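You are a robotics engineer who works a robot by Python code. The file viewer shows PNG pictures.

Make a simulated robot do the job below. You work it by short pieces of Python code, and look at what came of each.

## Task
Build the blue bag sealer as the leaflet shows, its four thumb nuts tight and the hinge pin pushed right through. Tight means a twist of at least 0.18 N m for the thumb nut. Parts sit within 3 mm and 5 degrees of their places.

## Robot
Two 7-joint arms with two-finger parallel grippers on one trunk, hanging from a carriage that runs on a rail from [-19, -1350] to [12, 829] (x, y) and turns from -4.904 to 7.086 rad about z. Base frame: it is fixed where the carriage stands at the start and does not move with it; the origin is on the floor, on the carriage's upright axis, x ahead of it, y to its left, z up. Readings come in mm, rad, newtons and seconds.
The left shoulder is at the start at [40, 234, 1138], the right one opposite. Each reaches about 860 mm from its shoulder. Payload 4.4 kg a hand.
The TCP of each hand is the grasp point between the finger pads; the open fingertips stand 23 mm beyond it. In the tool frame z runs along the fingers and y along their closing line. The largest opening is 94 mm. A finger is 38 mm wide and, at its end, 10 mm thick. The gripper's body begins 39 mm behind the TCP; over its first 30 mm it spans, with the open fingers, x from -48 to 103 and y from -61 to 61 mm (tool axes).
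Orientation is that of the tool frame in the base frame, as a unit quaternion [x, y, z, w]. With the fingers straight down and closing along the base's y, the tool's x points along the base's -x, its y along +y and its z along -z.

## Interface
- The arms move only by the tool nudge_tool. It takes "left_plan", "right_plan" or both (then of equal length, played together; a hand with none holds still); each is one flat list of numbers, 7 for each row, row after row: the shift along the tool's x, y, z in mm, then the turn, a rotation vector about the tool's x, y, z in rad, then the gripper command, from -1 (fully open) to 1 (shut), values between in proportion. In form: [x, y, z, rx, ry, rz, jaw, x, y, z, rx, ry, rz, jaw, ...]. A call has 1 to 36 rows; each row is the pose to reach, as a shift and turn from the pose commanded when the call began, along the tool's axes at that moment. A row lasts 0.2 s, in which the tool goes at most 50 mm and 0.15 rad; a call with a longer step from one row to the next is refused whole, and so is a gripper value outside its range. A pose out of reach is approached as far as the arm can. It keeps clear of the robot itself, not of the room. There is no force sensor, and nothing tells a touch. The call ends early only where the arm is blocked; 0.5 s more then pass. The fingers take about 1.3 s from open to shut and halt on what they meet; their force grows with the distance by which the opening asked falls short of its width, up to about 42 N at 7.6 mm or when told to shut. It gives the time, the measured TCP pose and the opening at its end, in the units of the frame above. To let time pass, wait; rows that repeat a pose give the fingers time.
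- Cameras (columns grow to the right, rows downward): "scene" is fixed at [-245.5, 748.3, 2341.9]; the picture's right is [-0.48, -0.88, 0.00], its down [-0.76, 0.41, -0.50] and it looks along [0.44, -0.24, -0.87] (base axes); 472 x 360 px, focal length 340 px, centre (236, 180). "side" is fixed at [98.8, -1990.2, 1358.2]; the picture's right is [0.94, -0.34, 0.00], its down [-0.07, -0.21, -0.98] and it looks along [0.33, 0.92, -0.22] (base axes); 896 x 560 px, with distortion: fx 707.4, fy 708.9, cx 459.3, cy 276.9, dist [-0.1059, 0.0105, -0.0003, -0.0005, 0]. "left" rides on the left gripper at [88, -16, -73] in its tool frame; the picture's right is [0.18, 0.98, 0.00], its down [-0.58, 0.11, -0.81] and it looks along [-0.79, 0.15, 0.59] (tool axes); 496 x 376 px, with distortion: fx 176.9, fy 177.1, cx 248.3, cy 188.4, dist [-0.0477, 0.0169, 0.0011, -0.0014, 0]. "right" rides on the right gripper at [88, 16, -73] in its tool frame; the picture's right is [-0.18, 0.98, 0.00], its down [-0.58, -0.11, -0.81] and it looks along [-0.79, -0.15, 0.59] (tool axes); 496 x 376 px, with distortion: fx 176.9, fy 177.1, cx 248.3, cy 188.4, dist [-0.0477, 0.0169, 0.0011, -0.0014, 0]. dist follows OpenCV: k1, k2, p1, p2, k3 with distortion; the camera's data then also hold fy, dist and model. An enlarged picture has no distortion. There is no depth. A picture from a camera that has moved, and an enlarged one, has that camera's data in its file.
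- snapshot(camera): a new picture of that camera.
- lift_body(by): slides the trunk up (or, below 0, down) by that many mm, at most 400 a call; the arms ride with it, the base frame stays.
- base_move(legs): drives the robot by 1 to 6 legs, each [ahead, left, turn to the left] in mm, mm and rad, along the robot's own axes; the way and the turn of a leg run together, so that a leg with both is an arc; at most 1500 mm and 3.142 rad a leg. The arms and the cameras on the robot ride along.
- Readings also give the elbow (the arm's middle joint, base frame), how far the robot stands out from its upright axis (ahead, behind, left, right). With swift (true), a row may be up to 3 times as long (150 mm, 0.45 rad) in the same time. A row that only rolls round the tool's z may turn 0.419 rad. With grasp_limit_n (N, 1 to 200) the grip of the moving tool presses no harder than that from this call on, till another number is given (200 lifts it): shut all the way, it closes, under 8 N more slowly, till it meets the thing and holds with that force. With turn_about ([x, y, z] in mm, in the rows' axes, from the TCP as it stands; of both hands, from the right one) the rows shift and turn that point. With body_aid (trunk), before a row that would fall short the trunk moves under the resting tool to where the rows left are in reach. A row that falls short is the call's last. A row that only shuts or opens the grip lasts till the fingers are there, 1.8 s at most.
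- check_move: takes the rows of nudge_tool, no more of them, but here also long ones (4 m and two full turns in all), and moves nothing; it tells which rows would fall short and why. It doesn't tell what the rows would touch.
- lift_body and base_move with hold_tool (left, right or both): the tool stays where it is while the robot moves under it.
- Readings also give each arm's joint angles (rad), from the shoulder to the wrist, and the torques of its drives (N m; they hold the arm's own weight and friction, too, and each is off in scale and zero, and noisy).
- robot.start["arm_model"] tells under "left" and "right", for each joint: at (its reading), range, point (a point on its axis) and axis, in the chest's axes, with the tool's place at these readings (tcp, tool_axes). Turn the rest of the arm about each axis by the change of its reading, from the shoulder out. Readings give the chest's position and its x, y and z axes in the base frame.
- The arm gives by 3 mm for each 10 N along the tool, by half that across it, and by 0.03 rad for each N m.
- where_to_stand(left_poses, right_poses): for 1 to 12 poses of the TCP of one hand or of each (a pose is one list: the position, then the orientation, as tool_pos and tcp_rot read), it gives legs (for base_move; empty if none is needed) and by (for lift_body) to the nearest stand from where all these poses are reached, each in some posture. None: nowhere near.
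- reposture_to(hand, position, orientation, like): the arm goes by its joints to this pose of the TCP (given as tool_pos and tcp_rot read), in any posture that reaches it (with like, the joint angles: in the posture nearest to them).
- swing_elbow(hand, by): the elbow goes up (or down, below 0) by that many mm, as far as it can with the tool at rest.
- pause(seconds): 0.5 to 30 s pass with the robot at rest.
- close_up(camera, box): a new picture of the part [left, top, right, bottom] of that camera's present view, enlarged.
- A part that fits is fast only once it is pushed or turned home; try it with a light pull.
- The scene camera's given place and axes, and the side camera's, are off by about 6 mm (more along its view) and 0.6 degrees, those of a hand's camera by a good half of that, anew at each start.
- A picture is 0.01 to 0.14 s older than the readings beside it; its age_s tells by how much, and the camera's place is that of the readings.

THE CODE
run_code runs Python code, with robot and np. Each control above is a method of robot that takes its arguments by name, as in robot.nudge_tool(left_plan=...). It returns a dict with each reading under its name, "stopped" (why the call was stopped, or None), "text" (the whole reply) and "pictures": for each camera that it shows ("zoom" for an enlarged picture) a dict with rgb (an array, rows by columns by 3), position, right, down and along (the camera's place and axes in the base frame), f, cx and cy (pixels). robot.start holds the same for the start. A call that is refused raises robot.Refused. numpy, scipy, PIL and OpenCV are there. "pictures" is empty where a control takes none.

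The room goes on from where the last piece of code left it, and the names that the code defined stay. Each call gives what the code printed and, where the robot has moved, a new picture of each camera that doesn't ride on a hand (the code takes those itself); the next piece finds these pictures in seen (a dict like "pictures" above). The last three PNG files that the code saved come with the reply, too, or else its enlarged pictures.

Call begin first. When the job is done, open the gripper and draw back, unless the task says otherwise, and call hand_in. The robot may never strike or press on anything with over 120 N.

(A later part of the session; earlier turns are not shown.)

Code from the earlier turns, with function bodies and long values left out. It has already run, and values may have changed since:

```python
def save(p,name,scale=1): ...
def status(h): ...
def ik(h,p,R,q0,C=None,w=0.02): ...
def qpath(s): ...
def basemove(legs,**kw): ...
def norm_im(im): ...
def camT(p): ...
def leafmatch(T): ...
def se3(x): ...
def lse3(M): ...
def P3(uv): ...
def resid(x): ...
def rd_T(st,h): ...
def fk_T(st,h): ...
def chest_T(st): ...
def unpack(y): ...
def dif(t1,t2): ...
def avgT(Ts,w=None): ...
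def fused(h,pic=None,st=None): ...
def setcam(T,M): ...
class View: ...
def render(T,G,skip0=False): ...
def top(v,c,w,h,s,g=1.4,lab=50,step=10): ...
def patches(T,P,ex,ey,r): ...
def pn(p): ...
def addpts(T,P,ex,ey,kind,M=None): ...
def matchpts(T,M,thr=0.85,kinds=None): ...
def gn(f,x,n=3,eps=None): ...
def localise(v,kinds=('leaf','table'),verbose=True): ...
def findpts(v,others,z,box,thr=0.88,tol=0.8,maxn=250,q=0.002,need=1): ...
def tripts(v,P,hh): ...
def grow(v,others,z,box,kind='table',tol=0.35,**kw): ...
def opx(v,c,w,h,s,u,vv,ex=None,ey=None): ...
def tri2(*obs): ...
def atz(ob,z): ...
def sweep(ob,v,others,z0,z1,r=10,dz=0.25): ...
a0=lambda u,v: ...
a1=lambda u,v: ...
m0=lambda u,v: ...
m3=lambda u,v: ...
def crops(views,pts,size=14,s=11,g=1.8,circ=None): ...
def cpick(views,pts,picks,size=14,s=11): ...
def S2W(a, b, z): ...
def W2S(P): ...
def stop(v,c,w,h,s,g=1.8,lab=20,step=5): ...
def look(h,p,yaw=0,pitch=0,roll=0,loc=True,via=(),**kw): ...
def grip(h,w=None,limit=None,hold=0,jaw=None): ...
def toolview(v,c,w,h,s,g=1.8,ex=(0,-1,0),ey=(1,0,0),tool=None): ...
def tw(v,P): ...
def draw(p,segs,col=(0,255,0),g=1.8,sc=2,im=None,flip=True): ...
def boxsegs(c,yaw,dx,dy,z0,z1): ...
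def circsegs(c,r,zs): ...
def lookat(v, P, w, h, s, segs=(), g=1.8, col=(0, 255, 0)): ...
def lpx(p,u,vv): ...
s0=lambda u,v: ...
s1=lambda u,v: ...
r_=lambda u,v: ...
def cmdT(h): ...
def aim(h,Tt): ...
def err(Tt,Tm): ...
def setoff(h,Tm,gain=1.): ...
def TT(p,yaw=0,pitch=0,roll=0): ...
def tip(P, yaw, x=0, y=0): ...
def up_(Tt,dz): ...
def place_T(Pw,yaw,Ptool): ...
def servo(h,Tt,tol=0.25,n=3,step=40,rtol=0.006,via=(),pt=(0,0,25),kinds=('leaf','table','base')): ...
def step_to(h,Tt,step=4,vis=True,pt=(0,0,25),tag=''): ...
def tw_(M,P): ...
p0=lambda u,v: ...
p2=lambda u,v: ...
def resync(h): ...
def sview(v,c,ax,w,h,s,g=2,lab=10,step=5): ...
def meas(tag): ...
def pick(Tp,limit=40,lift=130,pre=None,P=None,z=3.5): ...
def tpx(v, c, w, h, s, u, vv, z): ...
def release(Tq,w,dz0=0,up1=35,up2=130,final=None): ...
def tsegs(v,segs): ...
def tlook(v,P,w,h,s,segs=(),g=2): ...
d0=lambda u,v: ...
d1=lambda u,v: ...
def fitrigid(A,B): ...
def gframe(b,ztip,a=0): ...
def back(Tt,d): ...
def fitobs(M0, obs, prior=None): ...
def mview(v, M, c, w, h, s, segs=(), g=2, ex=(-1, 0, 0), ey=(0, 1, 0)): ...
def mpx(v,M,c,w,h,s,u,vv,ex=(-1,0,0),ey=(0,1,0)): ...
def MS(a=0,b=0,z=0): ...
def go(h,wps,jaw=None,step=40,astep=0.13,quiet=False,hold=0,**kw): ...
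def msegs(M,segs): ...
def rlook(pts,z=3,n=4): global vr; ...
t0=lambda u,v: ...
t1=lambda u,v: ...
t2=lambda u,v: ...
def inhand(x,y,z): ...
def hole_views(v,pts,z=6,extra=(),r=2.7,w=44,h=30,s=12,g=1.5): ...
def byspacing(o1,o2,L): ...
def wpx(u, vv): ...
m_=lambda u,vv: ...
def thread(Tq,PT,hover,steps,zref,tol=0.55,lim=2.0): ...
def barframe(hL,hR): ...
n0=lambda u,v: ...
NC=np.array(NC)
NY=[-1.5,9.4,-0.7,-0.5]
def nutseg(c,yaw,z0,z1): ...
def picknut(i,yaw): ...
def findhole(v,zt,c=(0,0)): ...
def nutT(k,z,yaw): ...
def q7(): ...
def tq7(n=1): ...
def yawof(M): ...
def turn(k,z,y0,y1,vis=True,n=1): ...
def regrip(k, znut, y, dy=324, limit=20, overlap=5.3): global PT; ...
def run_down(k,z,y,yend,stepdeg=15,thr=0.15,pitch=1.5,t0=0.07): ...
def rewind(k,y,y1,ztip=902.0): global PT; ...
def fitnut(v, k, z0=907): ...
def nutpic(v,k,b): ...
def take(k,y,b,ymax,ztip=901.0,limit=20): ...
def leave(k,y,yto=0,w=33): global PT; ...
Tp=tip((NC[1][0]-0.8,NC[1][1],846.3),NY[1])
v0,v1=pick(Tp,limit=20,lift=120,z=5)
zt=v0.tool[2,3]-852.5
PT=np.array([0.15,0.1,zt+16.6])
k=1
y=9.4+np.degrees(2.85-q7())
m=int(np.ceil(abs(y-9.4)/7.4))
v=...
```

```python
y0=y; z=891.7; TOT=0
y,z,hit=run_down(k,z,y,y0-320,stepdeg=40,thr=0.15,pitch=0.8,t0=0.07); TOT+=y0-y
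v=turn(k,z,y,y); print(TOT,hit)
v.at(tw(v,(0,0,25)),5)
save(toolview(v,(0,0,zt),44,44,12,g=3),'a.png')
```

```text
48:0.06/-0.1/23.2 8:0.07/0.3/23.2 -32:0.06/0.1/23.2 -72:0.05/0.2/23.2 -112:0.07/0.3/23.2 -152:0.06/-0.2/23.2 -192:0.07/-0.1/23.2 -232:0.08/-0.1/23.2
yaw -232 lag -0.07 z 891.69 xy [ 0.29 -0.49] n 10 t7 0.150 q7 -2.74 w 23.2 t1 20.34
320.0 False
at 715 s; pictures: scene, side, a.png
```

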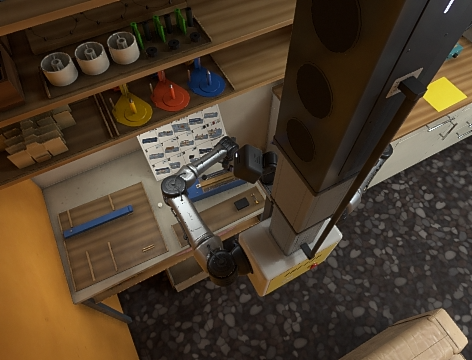

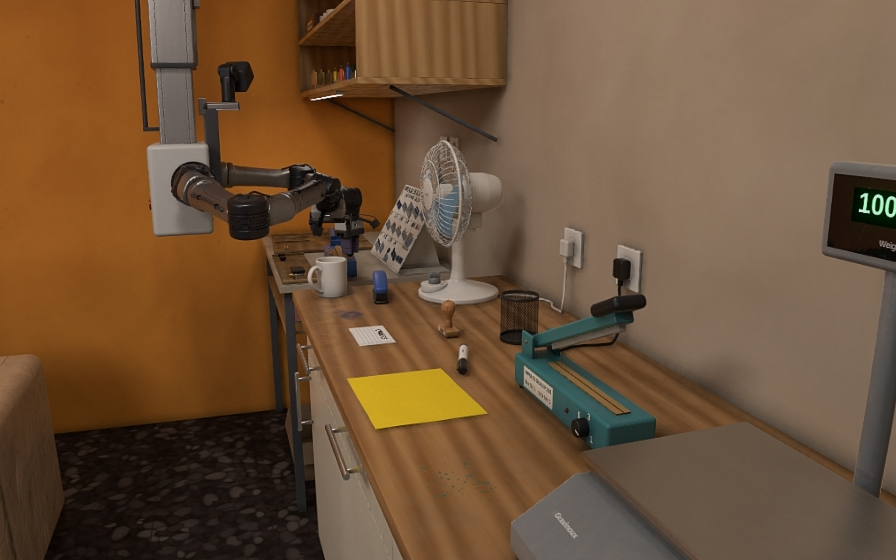

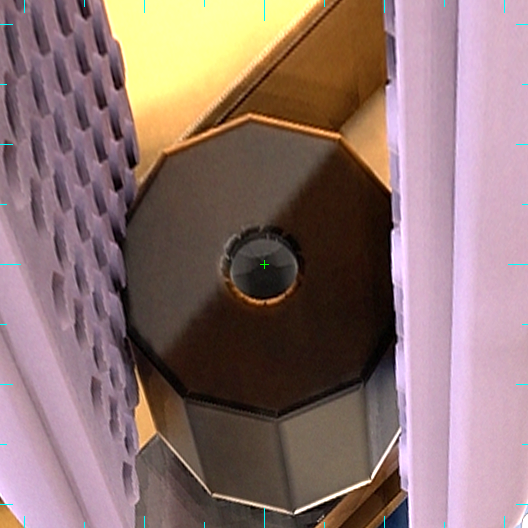

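```python
def stroke(k,y,ymax,z0,limit=20,stepdeg=40,thr=0.12,span=320):
    global TOT
    v=rewind(k,y,ymax-10); b=fitnut(v,k,z0); print('fit',np.round(b,1))
    y1=take(k,ymax-10,b,ymax,ztip=901.2,limit=limit)
    y,z,hit=run_down(k,901.2,y1,ymax-span-10,stepdeg=stepdeg,thr=thr,pitch=0.7); TOT+=y1-y; print('TOT',TOT,hit,'q7',q7())
    return y,z,hit
YM=y0+4
y,z,hit=stroke(k,y,YM,908,stepdeg=30)
if not hit: y,z,hit=stroke(k,y,YM,907.5,stepdeg=30)
```

```text
left width 33.3
servo left n 16 err [-0.6   0.84 -0.31] [-4.2  6.3  2.8] w 33.3
servo left n 15 err [ 0.06 -0.42 -0.23] [-1.8 -1.8 -2.2] w 33.3
fit [ 24.2 907.9   9. ]
servo left n 10 err [ 0.09 -0.54  0.24] [-0.7 -1.1  1. ] w 33.3
left width 24.6
33:0.07/-0.0/24.5 3:0.05/0.1/24.5 -27:0.08/-0.1/24.5 -57:0.06/-0.1/24.5 -87:0.09/0.0/24.5 -117:0.06/-0.1/24.6 -147:0.05/-0.1/24.5 -177:0.13/-0.2/24.5 -207:0.06/-0.1/24.5 -237:0.06/-0.0/24.5
TOT 620.0 False q7 -2.84
left width 32.5
servo left n 15 err [ 0.92 -0.37  0.9 ] [1.3 0.7 2.7] w 32.5
servo left n 15 err [-0.12  0.14 -0.26] [ 1.1 -0.4 -5. ] w 32.5
fit [ 24.7 907.3  31. ]
servo left n 15 err [-0.81  0.8  -0.34] [ 1.  -0.2  1.2] w 32.5
servo left n 14 err [-0.37 -0.9  -0.39] [0.8 0.8 0.7] w 32.5
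left width 24.5
55:0.17/0.0/24.5 25:0.05/0.2/24.5 -5:0.07/0.1/24.5 -35:0.06/-0.0/24.4 -65:0.07/0.1/24.4 -95:0.07/-0.1/24.4 -125:0.07/-0.1/24.4 -155:0.06/-0.0/24.4 -185:0.07/-0.1/24.4 -215:0.07/-0.1/24.4
TOT 920.0 False q7 -2.452
at 767 s; pictures: scene, side, 2171_zoom.png, 2174_zoom.png, 2175_zoom.png
```

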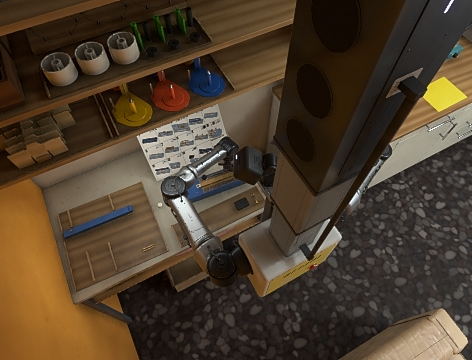

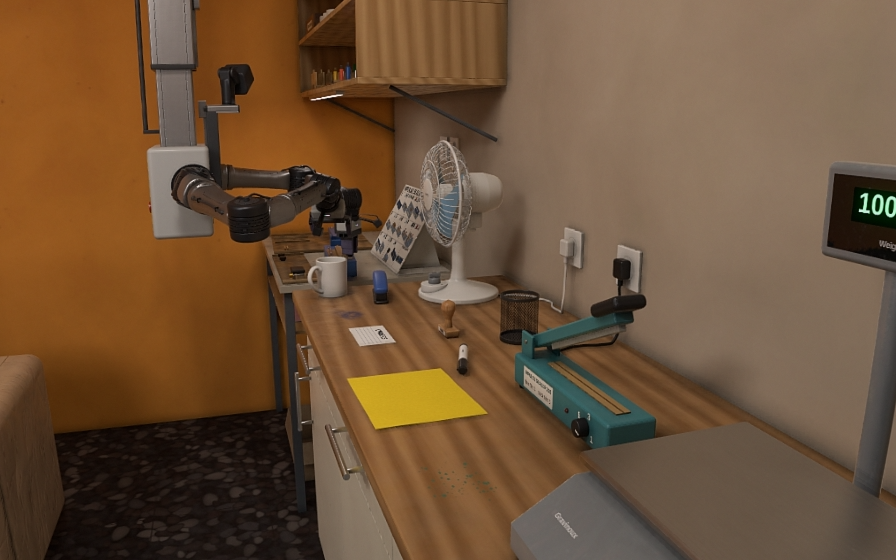

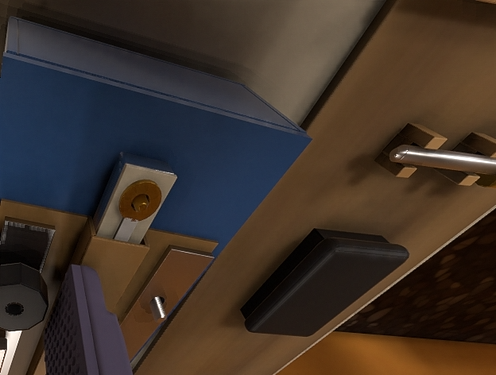

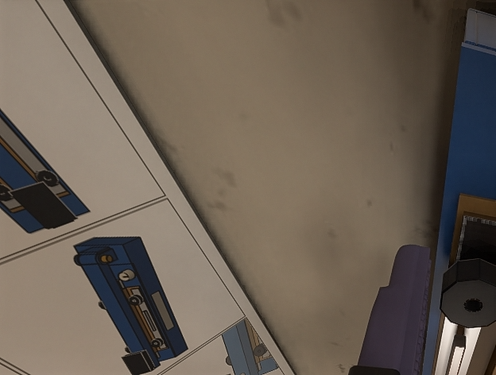

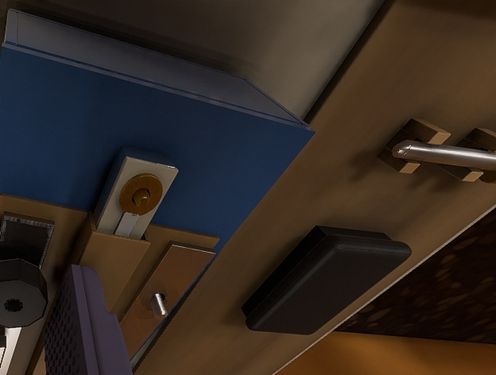

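```python
status('right')
v=rewind(k,y,YM-10); b=fitnut(v,k,906.7); print('fit',np.round(b,1))
y1=take(k,YM-10,b,YM,ztip=901.0,limit=32)
v=localise(View('left'),verbose=False); v.at(tw(v,(0,0,20)),5)
save(toolview(v,(0,0,v.tool[2,3]-b[1]),44,44,12,g=3),'a.png'); print(y1)
```

```text
right t=767 [ 439.2  150.  1030.2] d [-0.8  0.   0.2] ypr [71.94 37.89 -0.25] w 93.8 q [ 1.11  1.25 -1.03  2.18  1.76 -1.11 -0.41] elb [ 181 -176 1108] -297.0
left width 33.2
servo left n 15 err [0.29 0.2  1.03] [-0.3 -3.4 -2.8] w 33.2
servo left n 15 err [ 0.32  0.22 -0.08] [-0.2 -3.5 -2.2] w 33.2
fit [ 24.3 906.7  18. ]
servo left n 11 err [0.27 0.04 0.28] [-0.3 -2.9 -0.4] w 33.2
left width 23.1
72.0
at 780 s; pictures: scene, side, a.png
```

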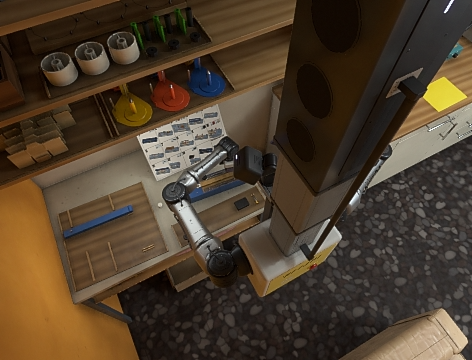

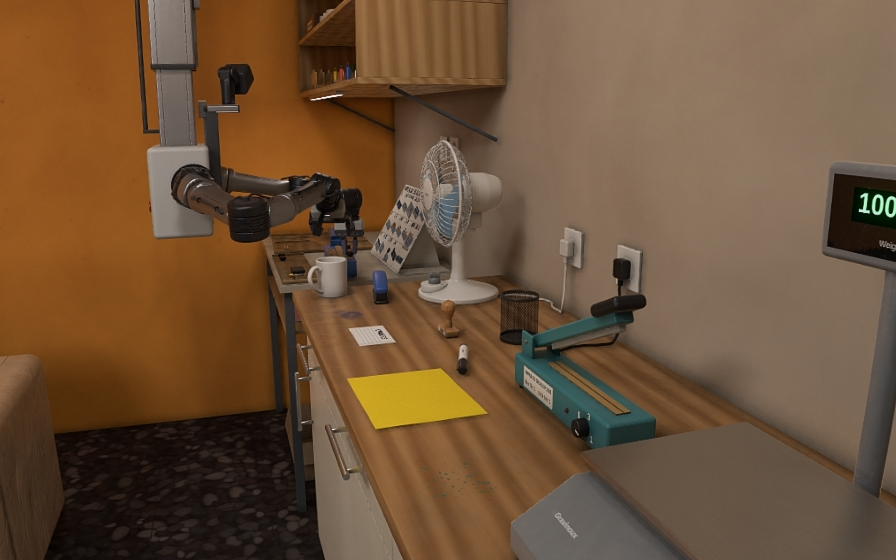

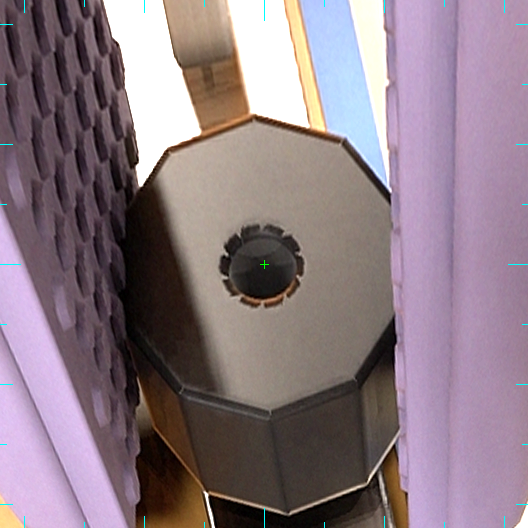

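```python
y,z,hit=run_down(k,901.0,y1,YM-330,stepdeg=15,thr=0.27,pitch=0.7); TOT+=y1-y; print(TOT,hit,q7())
v=localise(View('left'),verbose=False); v.at(tw(v,(0,0,20)),5); print(tq7(3),(yawof(v.tool)-y+180)%360-180,v.nm)
save(toolview(v,(0,0,v.tool[2,3]-906.1),44,44,12,g=3),'a.png')
```

```text
57:0.08/0.3/23.1 42:0.07/0.1/23.1 27:0.16/0.1/23.1 12:0.13/0.0/23.1 -3:0.09/0.0/23.1 -18:0.09/0.1/23.1 -33:0.07/0.1/23.1 -48:0.04/0.3/23.1 -63:0.02/0.1/23.1 -78:0.10/0.2/23.1 -93:-0.03/0.2/23.1 -108:0.10/0.1/23.1 -123:-0.07/0.3/23.1 -138:-0.08/0.2/23.1 -153:-0.06/0.5/23.1 -168:-0.10/0.7/23.1 -183:-0.13/0.3/23.1 -198:-0.17/0.5/23.1 -213:-0.16/0.4/23.1 -228:-0.21/0.4/23.0
1220.0 True -2.674
-0.08999999999999998 0.42679185579874 8
at 797 s; pictures: scene, side, a.png
```

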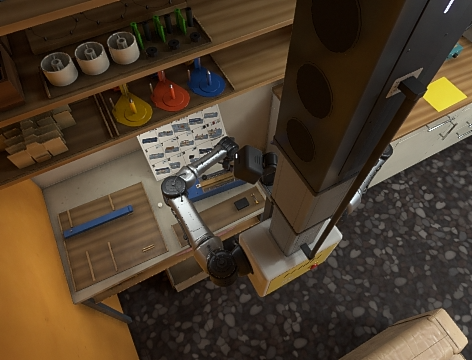

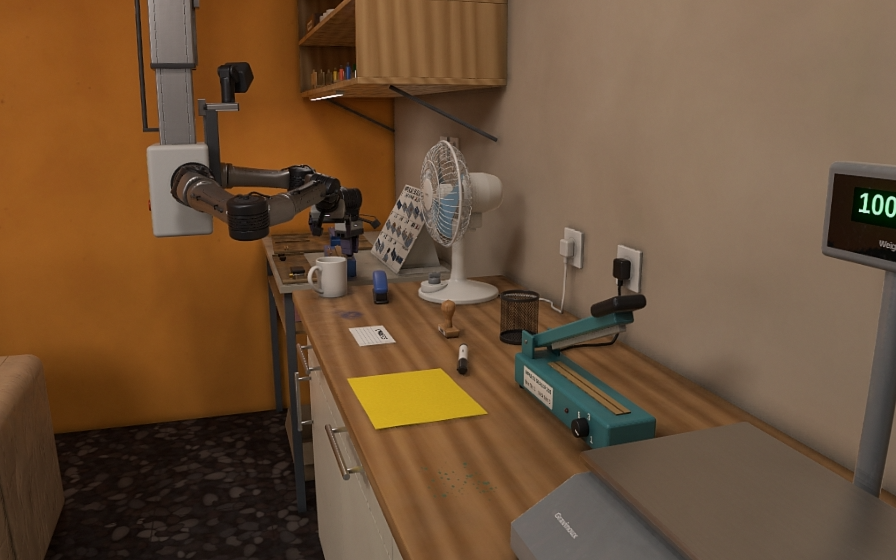

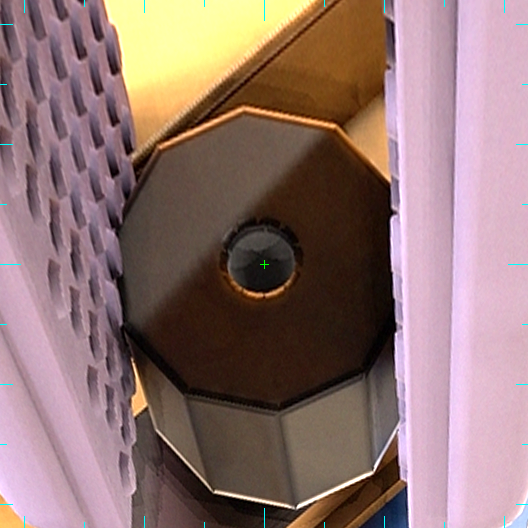

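```python
y,z,hit=run_down(k,z,y,y-12,stepdeg=12,thr=0.27,pitch=0.7)
leave(k,y,yto=0)
i=2; Tp=tip((NC[i][0],NC[i][1],846.3),NY[i])
v=servo('left',up_(Tp,20),via=[aim('left',up_(Tp,130))],step=30,tol=0.8,n=2)
v.at(NC[i],4); save(toolview(v,(0,0,v.tool[2,3]-852.5),60,60,12,g=3),'a.png'); print(v.tool[:3,3],yawof(v.tool))
```

```text
-240:-0.25/0.6/23.0
left width 32.8
servo left n 2 err [ 0.5   0.25 -0.6 ] [-1.3  0.9 -5.3] w 32.8
[333.33 694.29 889.9 ] -0.3942242882759217
at 811 s; pictures: scene, side, a.png
```

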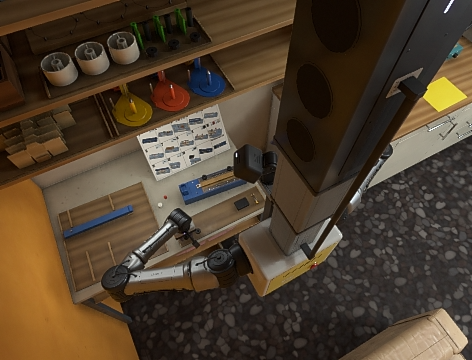

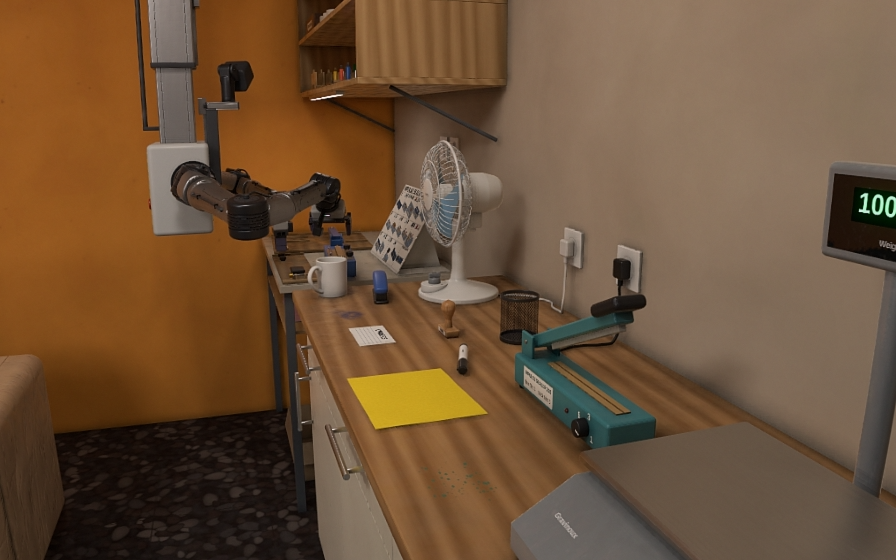

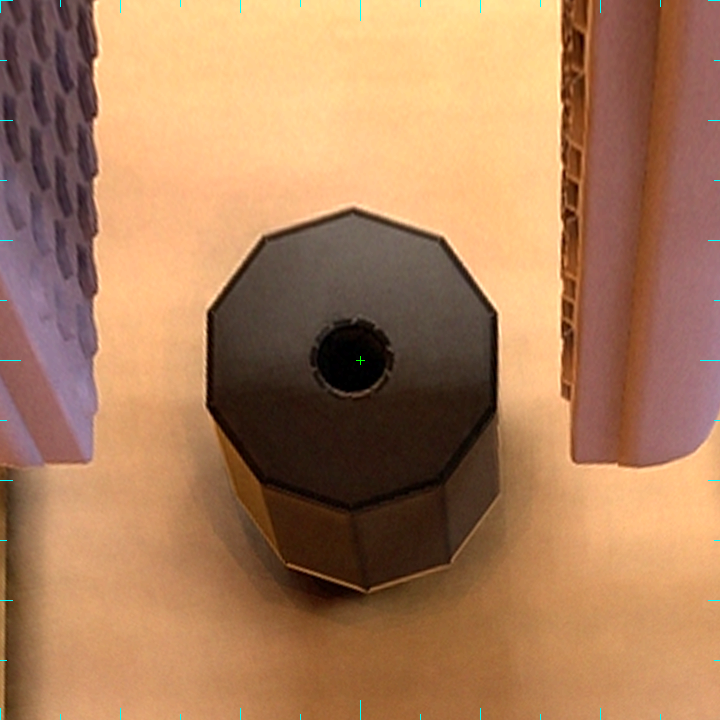

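```python
v0,v1=pick(Tp,limit=20,lift=120,z=5); zt=v0.tool[2,3]-852.5; print(zt)
PT=np.array([0.,0.1,zt+16.6]); k=2
go('left',[aim('left',nutT(k,960,NY[i]))],quiet=True)
y=NY[i]+np.degrees(2.85-q7()); print(y)
m=int(np.ceil(abs(y-NY[i])/7.4)); go('left',[aim('left',nutT(k,960,a)) for a in np.linspace(NY[i],y,m+1)[1:]],astep=0.145)
v=servo('left',nutT(k,915,y),step=15,tol=0.7,n=2,pt=PT)
v.at(tw(v,(0,0,25)),5)
save(np.hstack([toolview(v,(0,0,zt),44,44,12,g=3),toolview(v,(0,0,v.tool[2,3]-901.2),60,44,12,g=2.2)]),'a.png')
```

```text
left width 24.7
at grasp [332.58 694.21 871.18] n 0 tilt [ 1.  -0.5 -0.5]
left t=816 [332.9 694.6 991.5] d [-1.93 -0.13  1.6 ] ypr [-0.69 -0.    0.11] w 24.7 q [ 1.36  1.24 -1.37  2.47  1.52 -1.62  1.21] elb [ 194  985 1138] -300.0
18.682311793593954
87.07713421404212
left t=821 [486.4 498.8 996.1] d [-1.37 -0.76  0.22] ypr [87.25 -0.    0.  ] w 24.7 q [ 1.39  0.52 -1.36  1.88  1.46 -1.73  2.85] elb [ 380  806 1111] -300.0
servo left n 14 err [ 0.47  0.6  -1.04] [-0.4 -2.1 -1.9] w 24.7
servo left n 14 err [ 0.32 -0.31  0.13] [-0.2 -2.3 -1.7] w 24.7
at 823 s; pictures: scene, side, a.png
```

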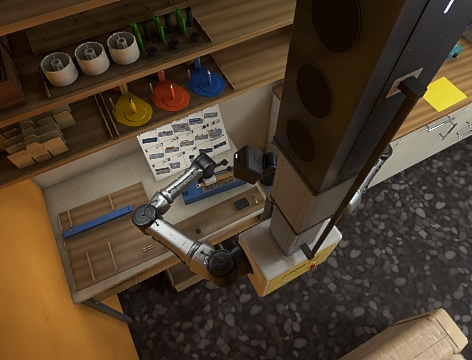

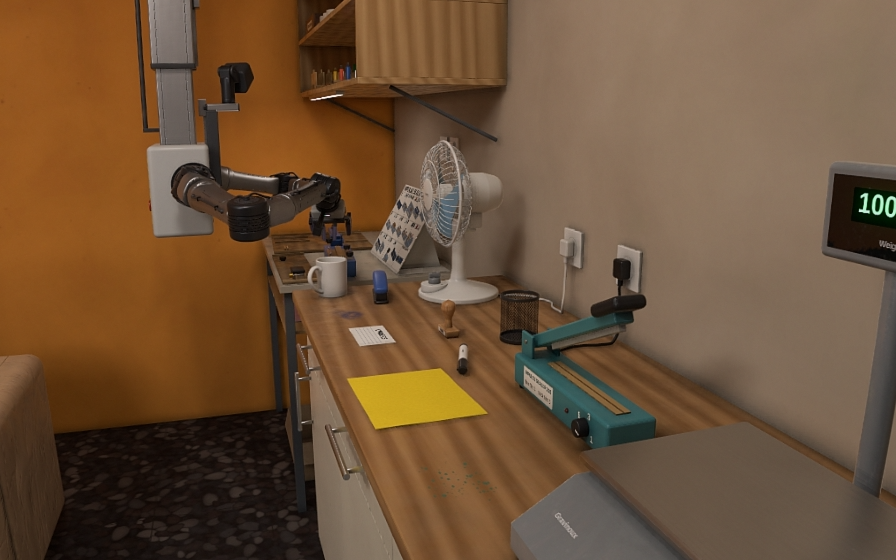

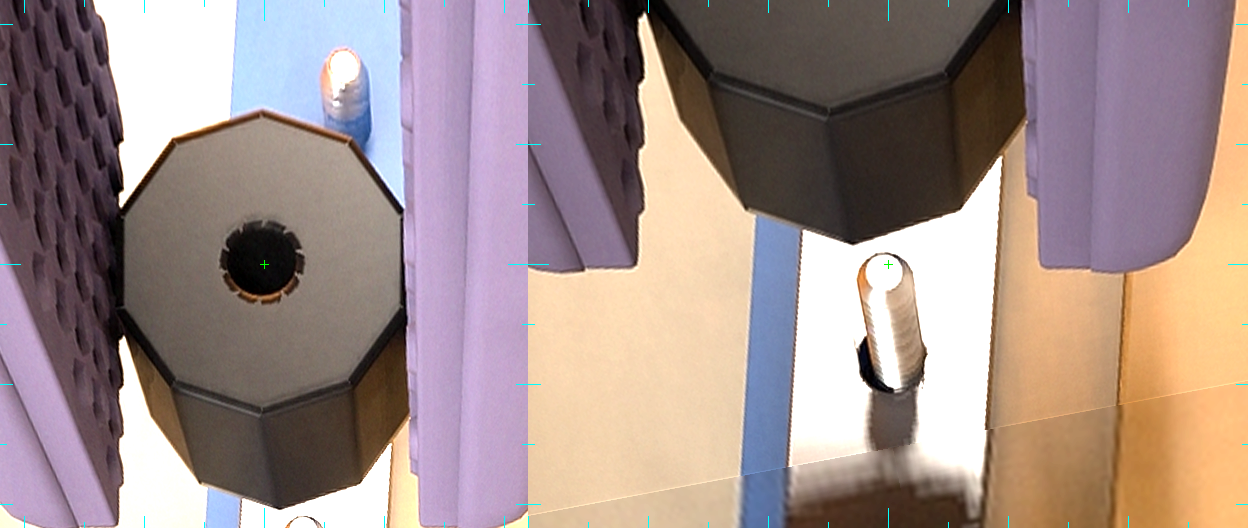

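```python
PT=np.array([0.1,0.15,zt+16.4])
v=servo('left',nutT(k,904.5,y),step=5,tol=0.6,n=3,pt=PT)
for z in (901,898,895,893,891.5):
    v=step_to('left',nutT(k,z,y),step=2,pt=PT)
    if tw(v,PT)[2]-z>1.6: print('resisted'); break
v.at(tw(v,(0,0,25)),5)
save(toolview(v,(0,0,zt),44,44,12,g=3),'a.png')
```

```text
servo left n 13 err [ 0.23 -0.32  0.78] [-0.4 -2.7 -1.4] w 24.7
servo left n 13 err [ 0.22 -0.26 -0.34] [ 0.3 -2.4 -1.3] w 24.7
 z aim 901.0 off [-0.3   0.4  -0.05] [0.6 2.7 1.4] n 13 w 24.7 tq [19.7 -0.5  7.9  1.  -0.   0.   0.1]
 z aim 898.0 off [-0.22  0.06  0.57] [-0.2  2.8  1.4] n 12 w 24.7 tq [19.2 -0.2  7.8  1.1 -0.1 -0.1  0.2]
 z aim 895.0 off [-0.19  0.04  0.72] [0.6 2.4 1.4] n 12 w 24.7 tq [19.1 -0.2  7.7  0.8 -0.   0.1  0.1]
 z aim 893.0 off [-0.3  -0.13  0.36] [-0.   2.8  1.5] n 10 w 24.7 tq [19.9  0.1  7.7  1.  -0.   0.   0.1]
 z aim 891.5 off [-0.61 -0.36  0.98] [-1.3  4.2  0.1] n 9 w 24.7 tq [19.8  1.6  7.9  0.4 -0.3 -0.   0.1]
at 827 s; pictures: scene, side, a.png
```

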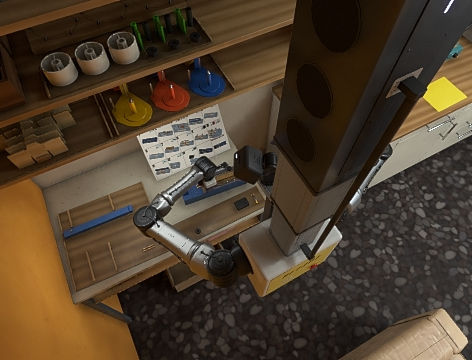

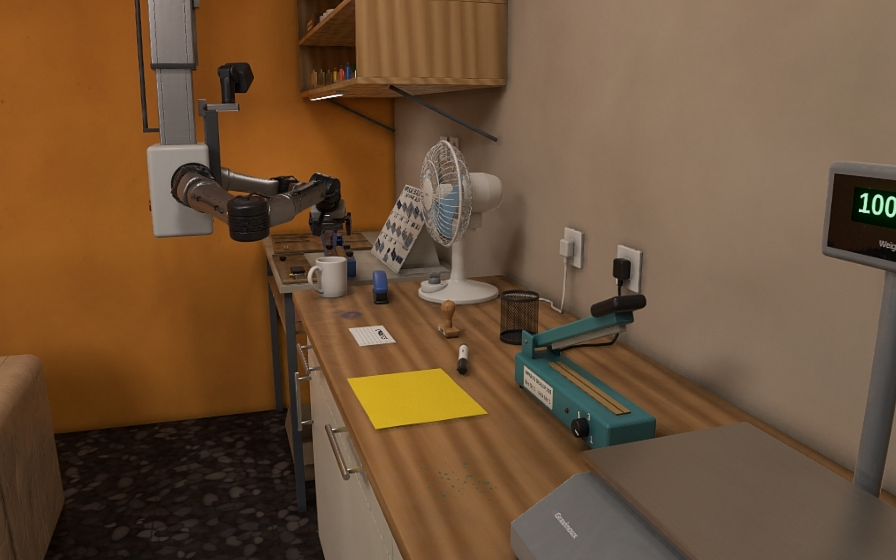

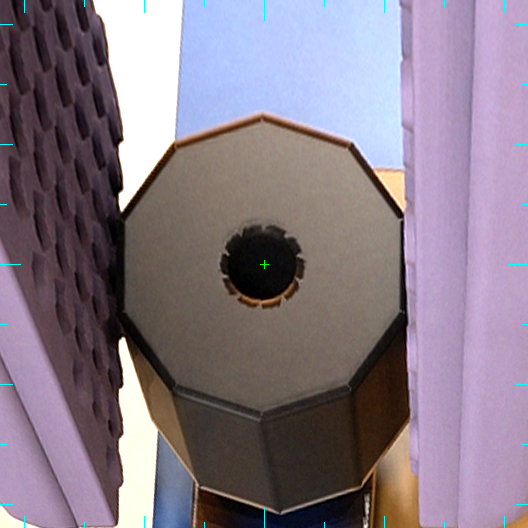

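```python
y0=y; z=891.4; TOT=0; YM=y0+4
y,z,hit=run_down(k,z,y,y0-320,stepdeg=40,thr=0.15,pitch=0.8,t0=0.07); TOT+=y0-y
v=turn(k,z,y,y); print(TOT,hit)
if not hit: y,z,hit=stroke(k,y,YM,908,stepdeg=30,thr=0.15)
if not hit: y,z,hit=stroke(k,y,YM,907.5,stepdeg=30,thr=0.15)
v=rewind(k,y,YM-10); b=fitnut(v,k,906.7); print('fit',np.round(b,1))
y1=take(k,YM-10,b,YM,ztip=901.0,limit=32)
v=localise(View('left'),verbose=False); v.at(tw(v,(0,0,20)),5)
save(toolview(v,(0,0,v.tool[2,3]-b[1]),44,44,12,g=3),'a.png'); print(y1)
```

```text
47:0.08/0.1/24.7 7:0.08/-0.0/24.7 -33:0.10/0.1/24.7 -73:0.08/-0.2/24.7 -113:0.07/-0.1/24.7 -153:0.06/0.1/24.7 -193:0.08/0.1/24.7 -233:0.04/0.2/24.7
yaw -233 lag 0.11 z 891.45 xy [-0.54 -0.53] n 0 t7 0.030 q7 -2.72 w 24.7 t1 19.9
320.0 False
left width 32.6
servo left n 9 err [-0.1  -0.61 -0.11] [-0.8  0.4 -3.1] w 32.6
fit [ 17.  907.8   6. ]
servo left n 14 err [-0.23 -0.92 -0.66] [-0.9  0.8 -3.8] w 32.6
servo left n 14 err [-0.06  0.56  0.23] [-0.7  0.9 -3.3] w 32.6
left width 23.1
30:0.07/0.1/23.1 0:0.08/0.2/23.1 -30:0.06/0.2/23.1 -60:0.11/0.1/23.1 -90:0.03/0.2/23.1 -120:0.03/0.0/23.1 -150:0.14/-0.0/23.1 -180:0.06/-0.1/23.1 -210:0.10/-0.1/23.1
TOT 590.0 False q7 -2.328
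left width 33.0
servo left n 9 err [0.31 0.96 0.66] [ 0.3  0.1 -0.3] w 33.0
servo left n 9 err [-0.19  0.03 -0.73] [ 0.6 -0.7 -0.2] w 33.0
fit [ 17.8 907.4  16. ]
servo left n 15 err [-0.2   0.04  0.73] [ 0.5  0.5 -1.2] w 33.0
servo left n 15 err [-0.2   0.05  0.72] [ 0.7  0.4 -1.5] w 33.0
left width 23.8
40:0.09/-0.1/24.0 10:0.03/-0.3/23.1 -20:0.14/-0.2/23.1 -50:0.08/-0.1/23.1 -80:0.06/-0.1/23.1 -110:0.06/-0.2/23.1 -140:0.08/-0.0/23.1 -170:0.08/-0.1/23.1 -200:0.06/0.1/23.1 -230:0.05/0.1/23.1
TOT 890.0 False q7 -2.676
left width 32.9
servo left n 9 err [ 0.1   0.15 -1.09] [-3.   0.7  3.1] w 32.9
servo left n 9 err [-0.16 -0.48  0.04] [-2.9  0.   3.1] w 32.9
fit [ 15.3 906.7  14. ]
servo left n 14 err [-0.29 -0.62  0.73] [-0.1  6.5 -5. ] w 32.9
servo left n 15 err [ 0.26  0.36 -0.42] [0.3 5.9 3.2] w 32.9
left width 24.3
68.0
at 906 s; pictures: scene, side, a.png
```

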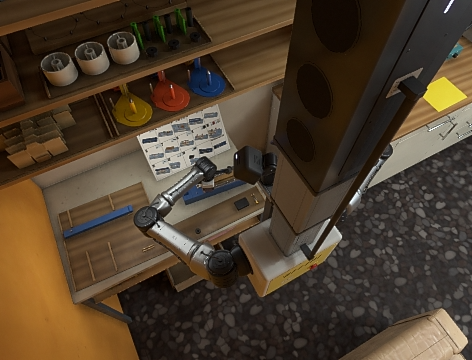

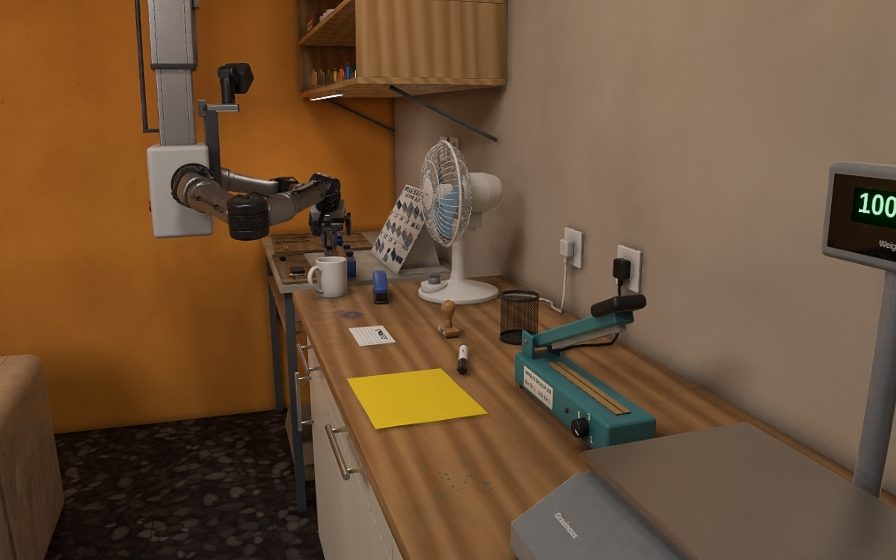

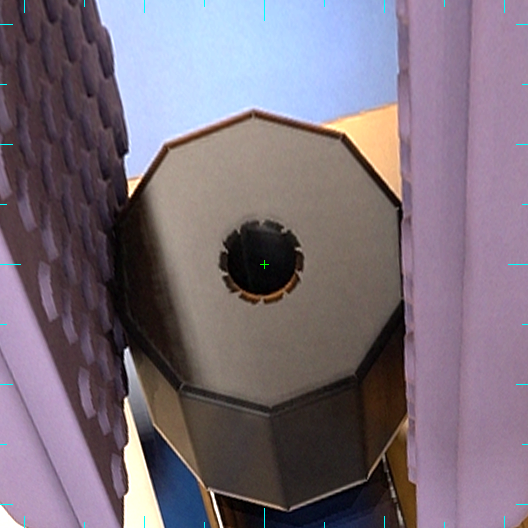

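```python
y,z,hit=run_down(k,901.0,y1,-243,stepdeg=15,thr=0.28,pitch=0.7); TOT+=y1-y; print(TOT,hit,q7())
v=localise(View('left'),verbose=False); v.at(tw(v,(0,0,20)),5); print(tq7(3),(yawof(v.tool)-y+180)%360-180,v.nm)
save(toolview(v,(0,0,v.tool[2,3]-906.1),44,44,12,g=3),'a.png')
```

```text
53:0.07/0.1/24.2 38:0.10/0.0/24.2 23:0.06/0.0/24.2 8:0.06/-0.2/24.2 -7:0.07/0.1/24.2 -22:0.06/0.1/24.2 -37:0.04/0.0/24.2 -52:0.01/0.3/24.2 -67:0.05/0.1/24.2 -82:0.01/0.3/24.2 -97:0.01/-0.1/24.2 -112:0.01/-0.0/24.2 -127:-0.03/0.1/24.2 -142:-0.05/0.1/24.2 -157:-0.06/0.2/24.3 -172:-0.10/0.2/24.3 -187:-0.11/-0.0/24.3 -202:-0.08/0.4/24.3 -217:-0.14/0.2/24.3 -232:-0.13/0.3/24.5
1190.0 False -2.705
-0.023333333333333334 0.30004701071121076 0
at 922 s; pictures: scene, side, a.png
```

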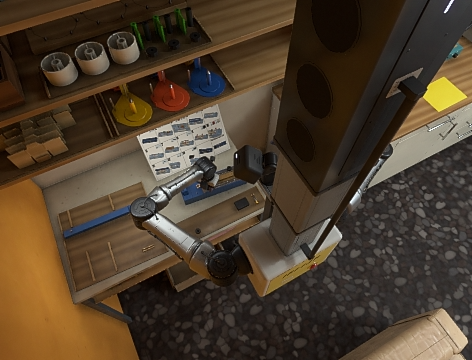

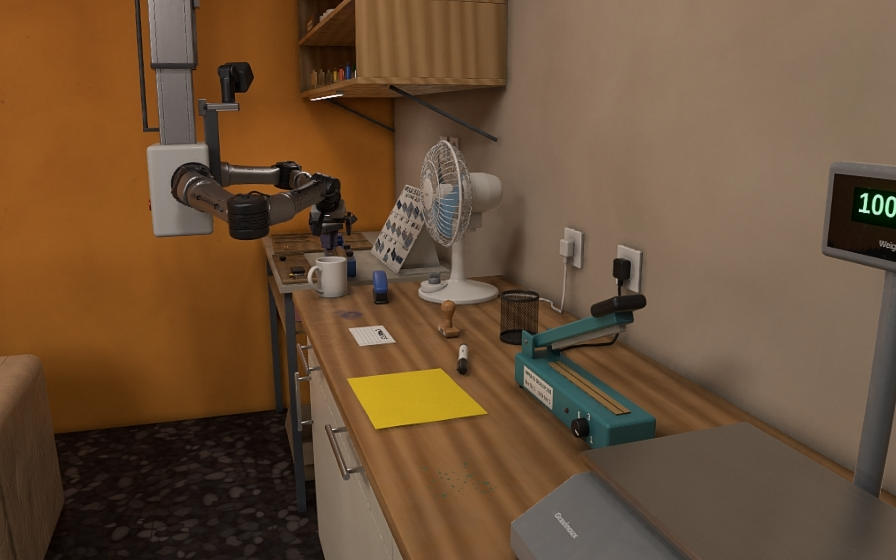

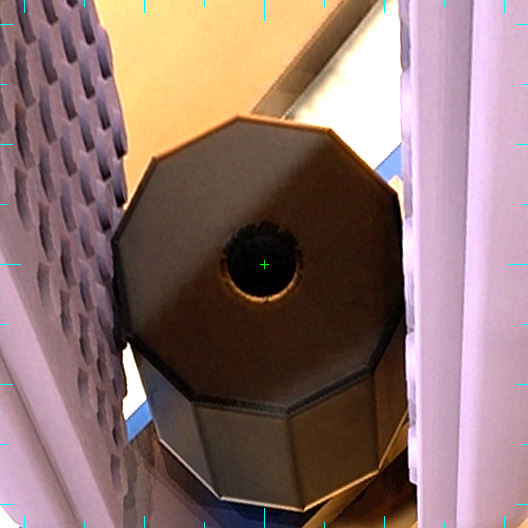

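```python
v=rewind(k,y,-10); b=fitnut(v,k,906.1); print('fit',np.round(b,1))
y1=take(k,-10,b,10,ztip=900.6,limit=32)
y,z,hit=run_down(k,900.6,y1,y1-84,stepdeg=12,thr=0.29,pitch=0.7); TOT+=y1-y; print(TOT,hit,q7())
v=localise(View('left'),verbose=False); v.at(tw(v,(0,0,20)),5); print(tq7(3),(yawof(v.tool)-y+180)%360-180,v.nm)
save(toolview(v,(0,0,v.tool[2,3]-906.1),44,44,12,g=3),'a.png')
```

```text
left width 33.8
servo left n 8 err [ 0.04  0.6  -0.94] [2.3 0.8 4. ] w 33.8
servo left n 8 err [-0.16  0.57  0.07] [2.1 0.3 4.4] w 33.8
fit [ 20.2 906.   11. ]
servo left n 8 err [-0.22  0.64 -0.4 ] [ 2.1 -0.3  4.7] w 33.8
left width 24.4
-19:0.03/0.2/24.1 -31:-0.09/0.1/22.9 -43:-0.21/0.9/22.9 -55:-0.21/0.6/23.0 -67:-0.14/0.2/23.0 -79:-0.24/0.5/23.0
1262.0 True -0.042
-0.043333333333333335 0.4941470092574036 13
at 939 s; pictures: scene, side, a.png
```

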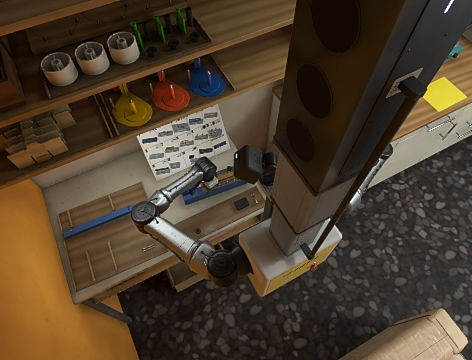

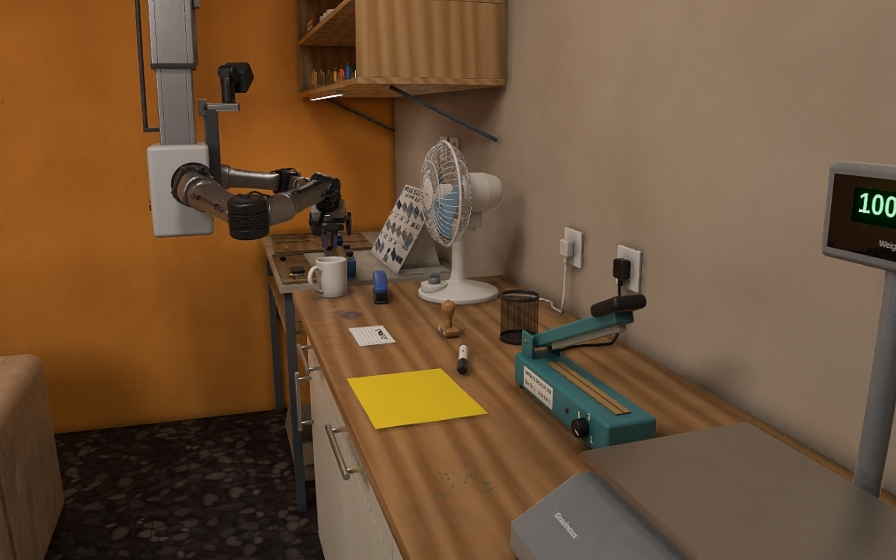

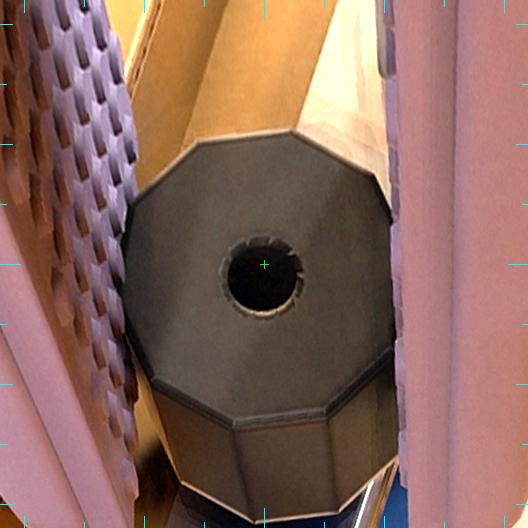

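```python
ims=[toolview(v,(0,0,v.tool[2,3]-906.1),36,36,12,g=3)]
for j in range(2):
    y,z,hit=run_down(k,z,y,y-8,stepdeg=8,thr=0.29,pitch=0.7)
    v=localise(View('left'),verbose=False); v.at(tw(v,(0,0,20)),5); ims.append(toolview(v,(0,0,v.tool[2,3]-906.1),36,36,12,g=3))
save(np.hstack(ims),'a.png')
```

```text
-87:-0.25/0.7/23.1
-95:-0.29/0.5/23.1
at 941 s; pictures: scene, side, a.png
```

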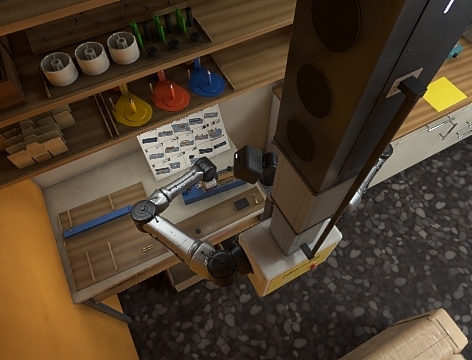

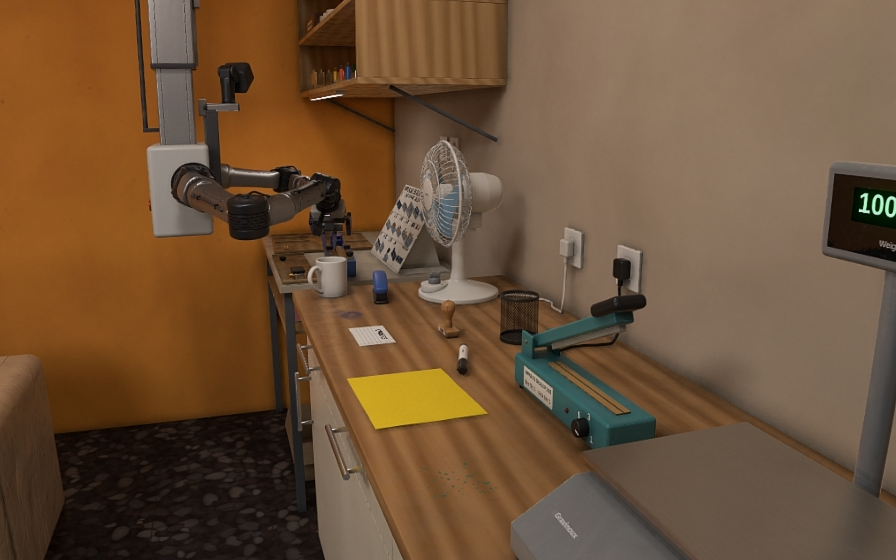

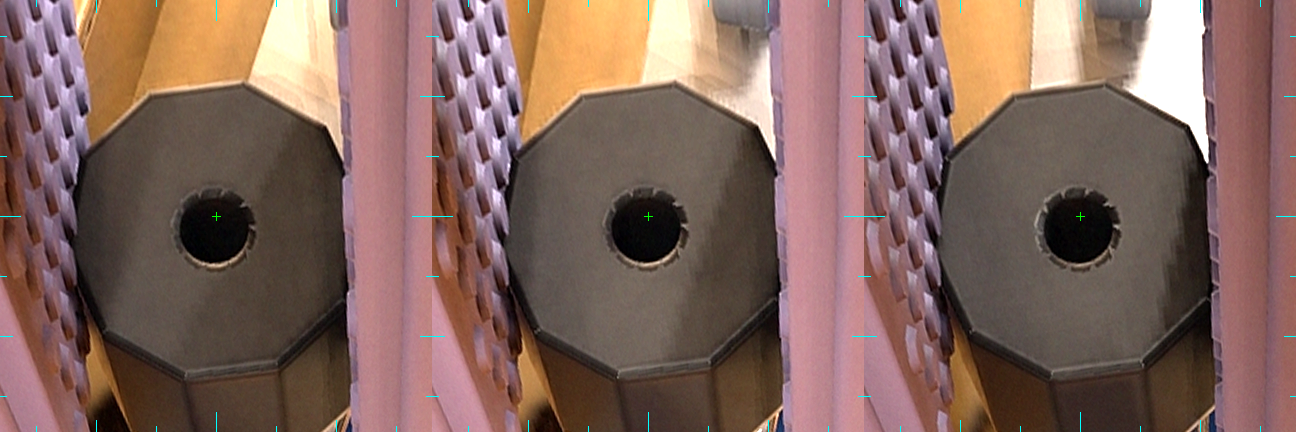

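```python
leave(k,y,yto=0)
i=3; Tp=tip((NC[i][0],NC[i][1],845.3),NY[i])
v=servo('left',up_(Tp,20),via=[aim('left',up_(Tp,130))],step=30,tol=0.8,n=2)
v.at(NC[i],4); save(toolview(v,(0,0,v.tool[2,3]-852.5),60,60,12,g=3),'a.png'); print(v.tool[:3,3],yawof(v.tool))
```

```text
left width 33.3
servo left n 0 err [ 1.68 -0.57  0.73] [ 0.2 -4.1  0.3] w 33.3
servo left n 0 err [-0.83 -0.13 -0.03] [ 0.8 -3.8 -0.2] w 33.3
[333.96 635.   888.33] -0.4911170004962173
at 949 s; pictures: scene, side, a.png
```

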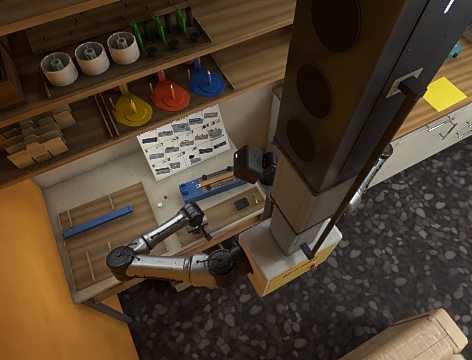

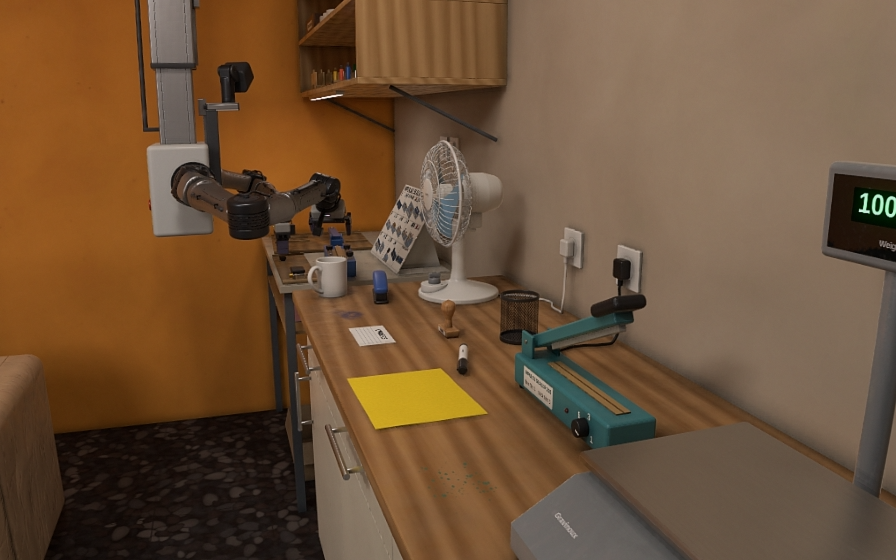

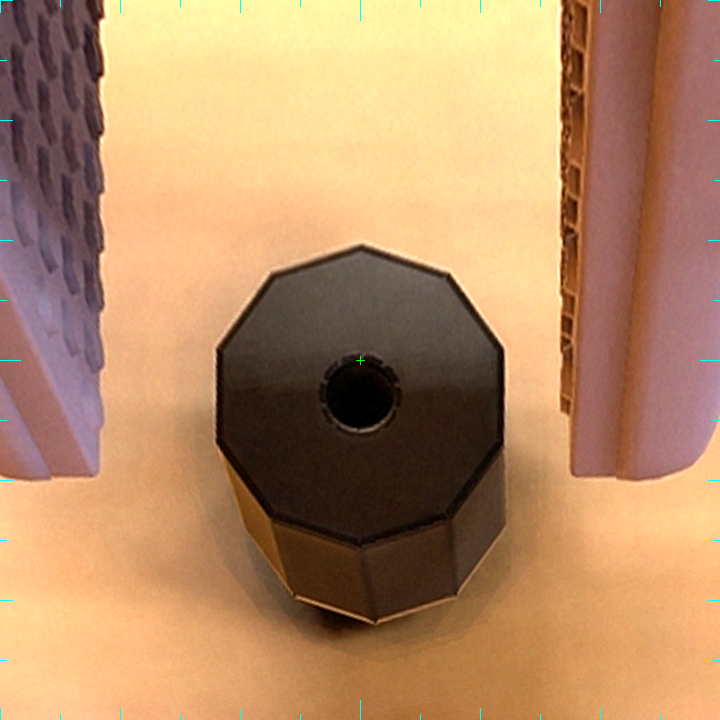

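```python
Tp=tip((NC[i][0]-1.8,NC[i][1],846.0),NY[i])
v0,v1=pick(Tp,limit=20,lift=120,z=5); zt=v0.tool[2,3]-852.5; print(zt)
PT=np.array([0.,0.1,zt+16.6]); k=3
go('left',[aim('left',nutT(k,960,NY[i]))],quiet=True)
y=NY[i]+np.degrees(2.9-q7()); print(y)
m=int(np.ceil(abs(y-NY[i])/7.4)); go('left',[aim('left',nutT(k,960,a)) for a in np.linspace(NY[i],y,m+1)[1:]],astep=0.145)
v=servo('left',nutT(k,917,y),step=15,tol=0.7,n=2,pt=PT)
v.at(tw(v,(0,0,25)),5)
save(np.hstack([toolview(v,(0,0,zt),44,44,12,g=3),toolview(v,(0,0,v.tool[2,3]-901.2),60,44,12,g=2.2)]),'a.png')
```

```text
left width 24.6
at grasp [331.52 634.08 869.94] n 0 tilt [-4.1 -3.  -0.4]
left t=953 [332.  634.5 991. ] d [-1.33 -0.45  1.54] ypr [-0.46  0.23 -0.23] w 24.6 q [ 1.48  1.05 -1.49  2.49  1.53 -1.6   1.42] elb [ 253  955 1144] -299.0
17.444058779892885
80.57352801101148
left t=958 [473.9 369.3 994.6] d [-1.39 -0.9   0.1 ] ypr [80.76  0.17 -0.15] w 24.6 q [ 1.44  0.2  -1.43  1.71  1.45 -1.71  2.89] elb [ 414  688 1116] -299.0
servo left n 24 err [-0.83 -0.18 -1.14] [-4.   3.7 -1.7] w 24.6
servo left n 20 err [-0.61  0.17 -0.02] [ 3.4 -1.1 -1.8] w 24.6
at 960 s; pictures: scene, side, a.png
```

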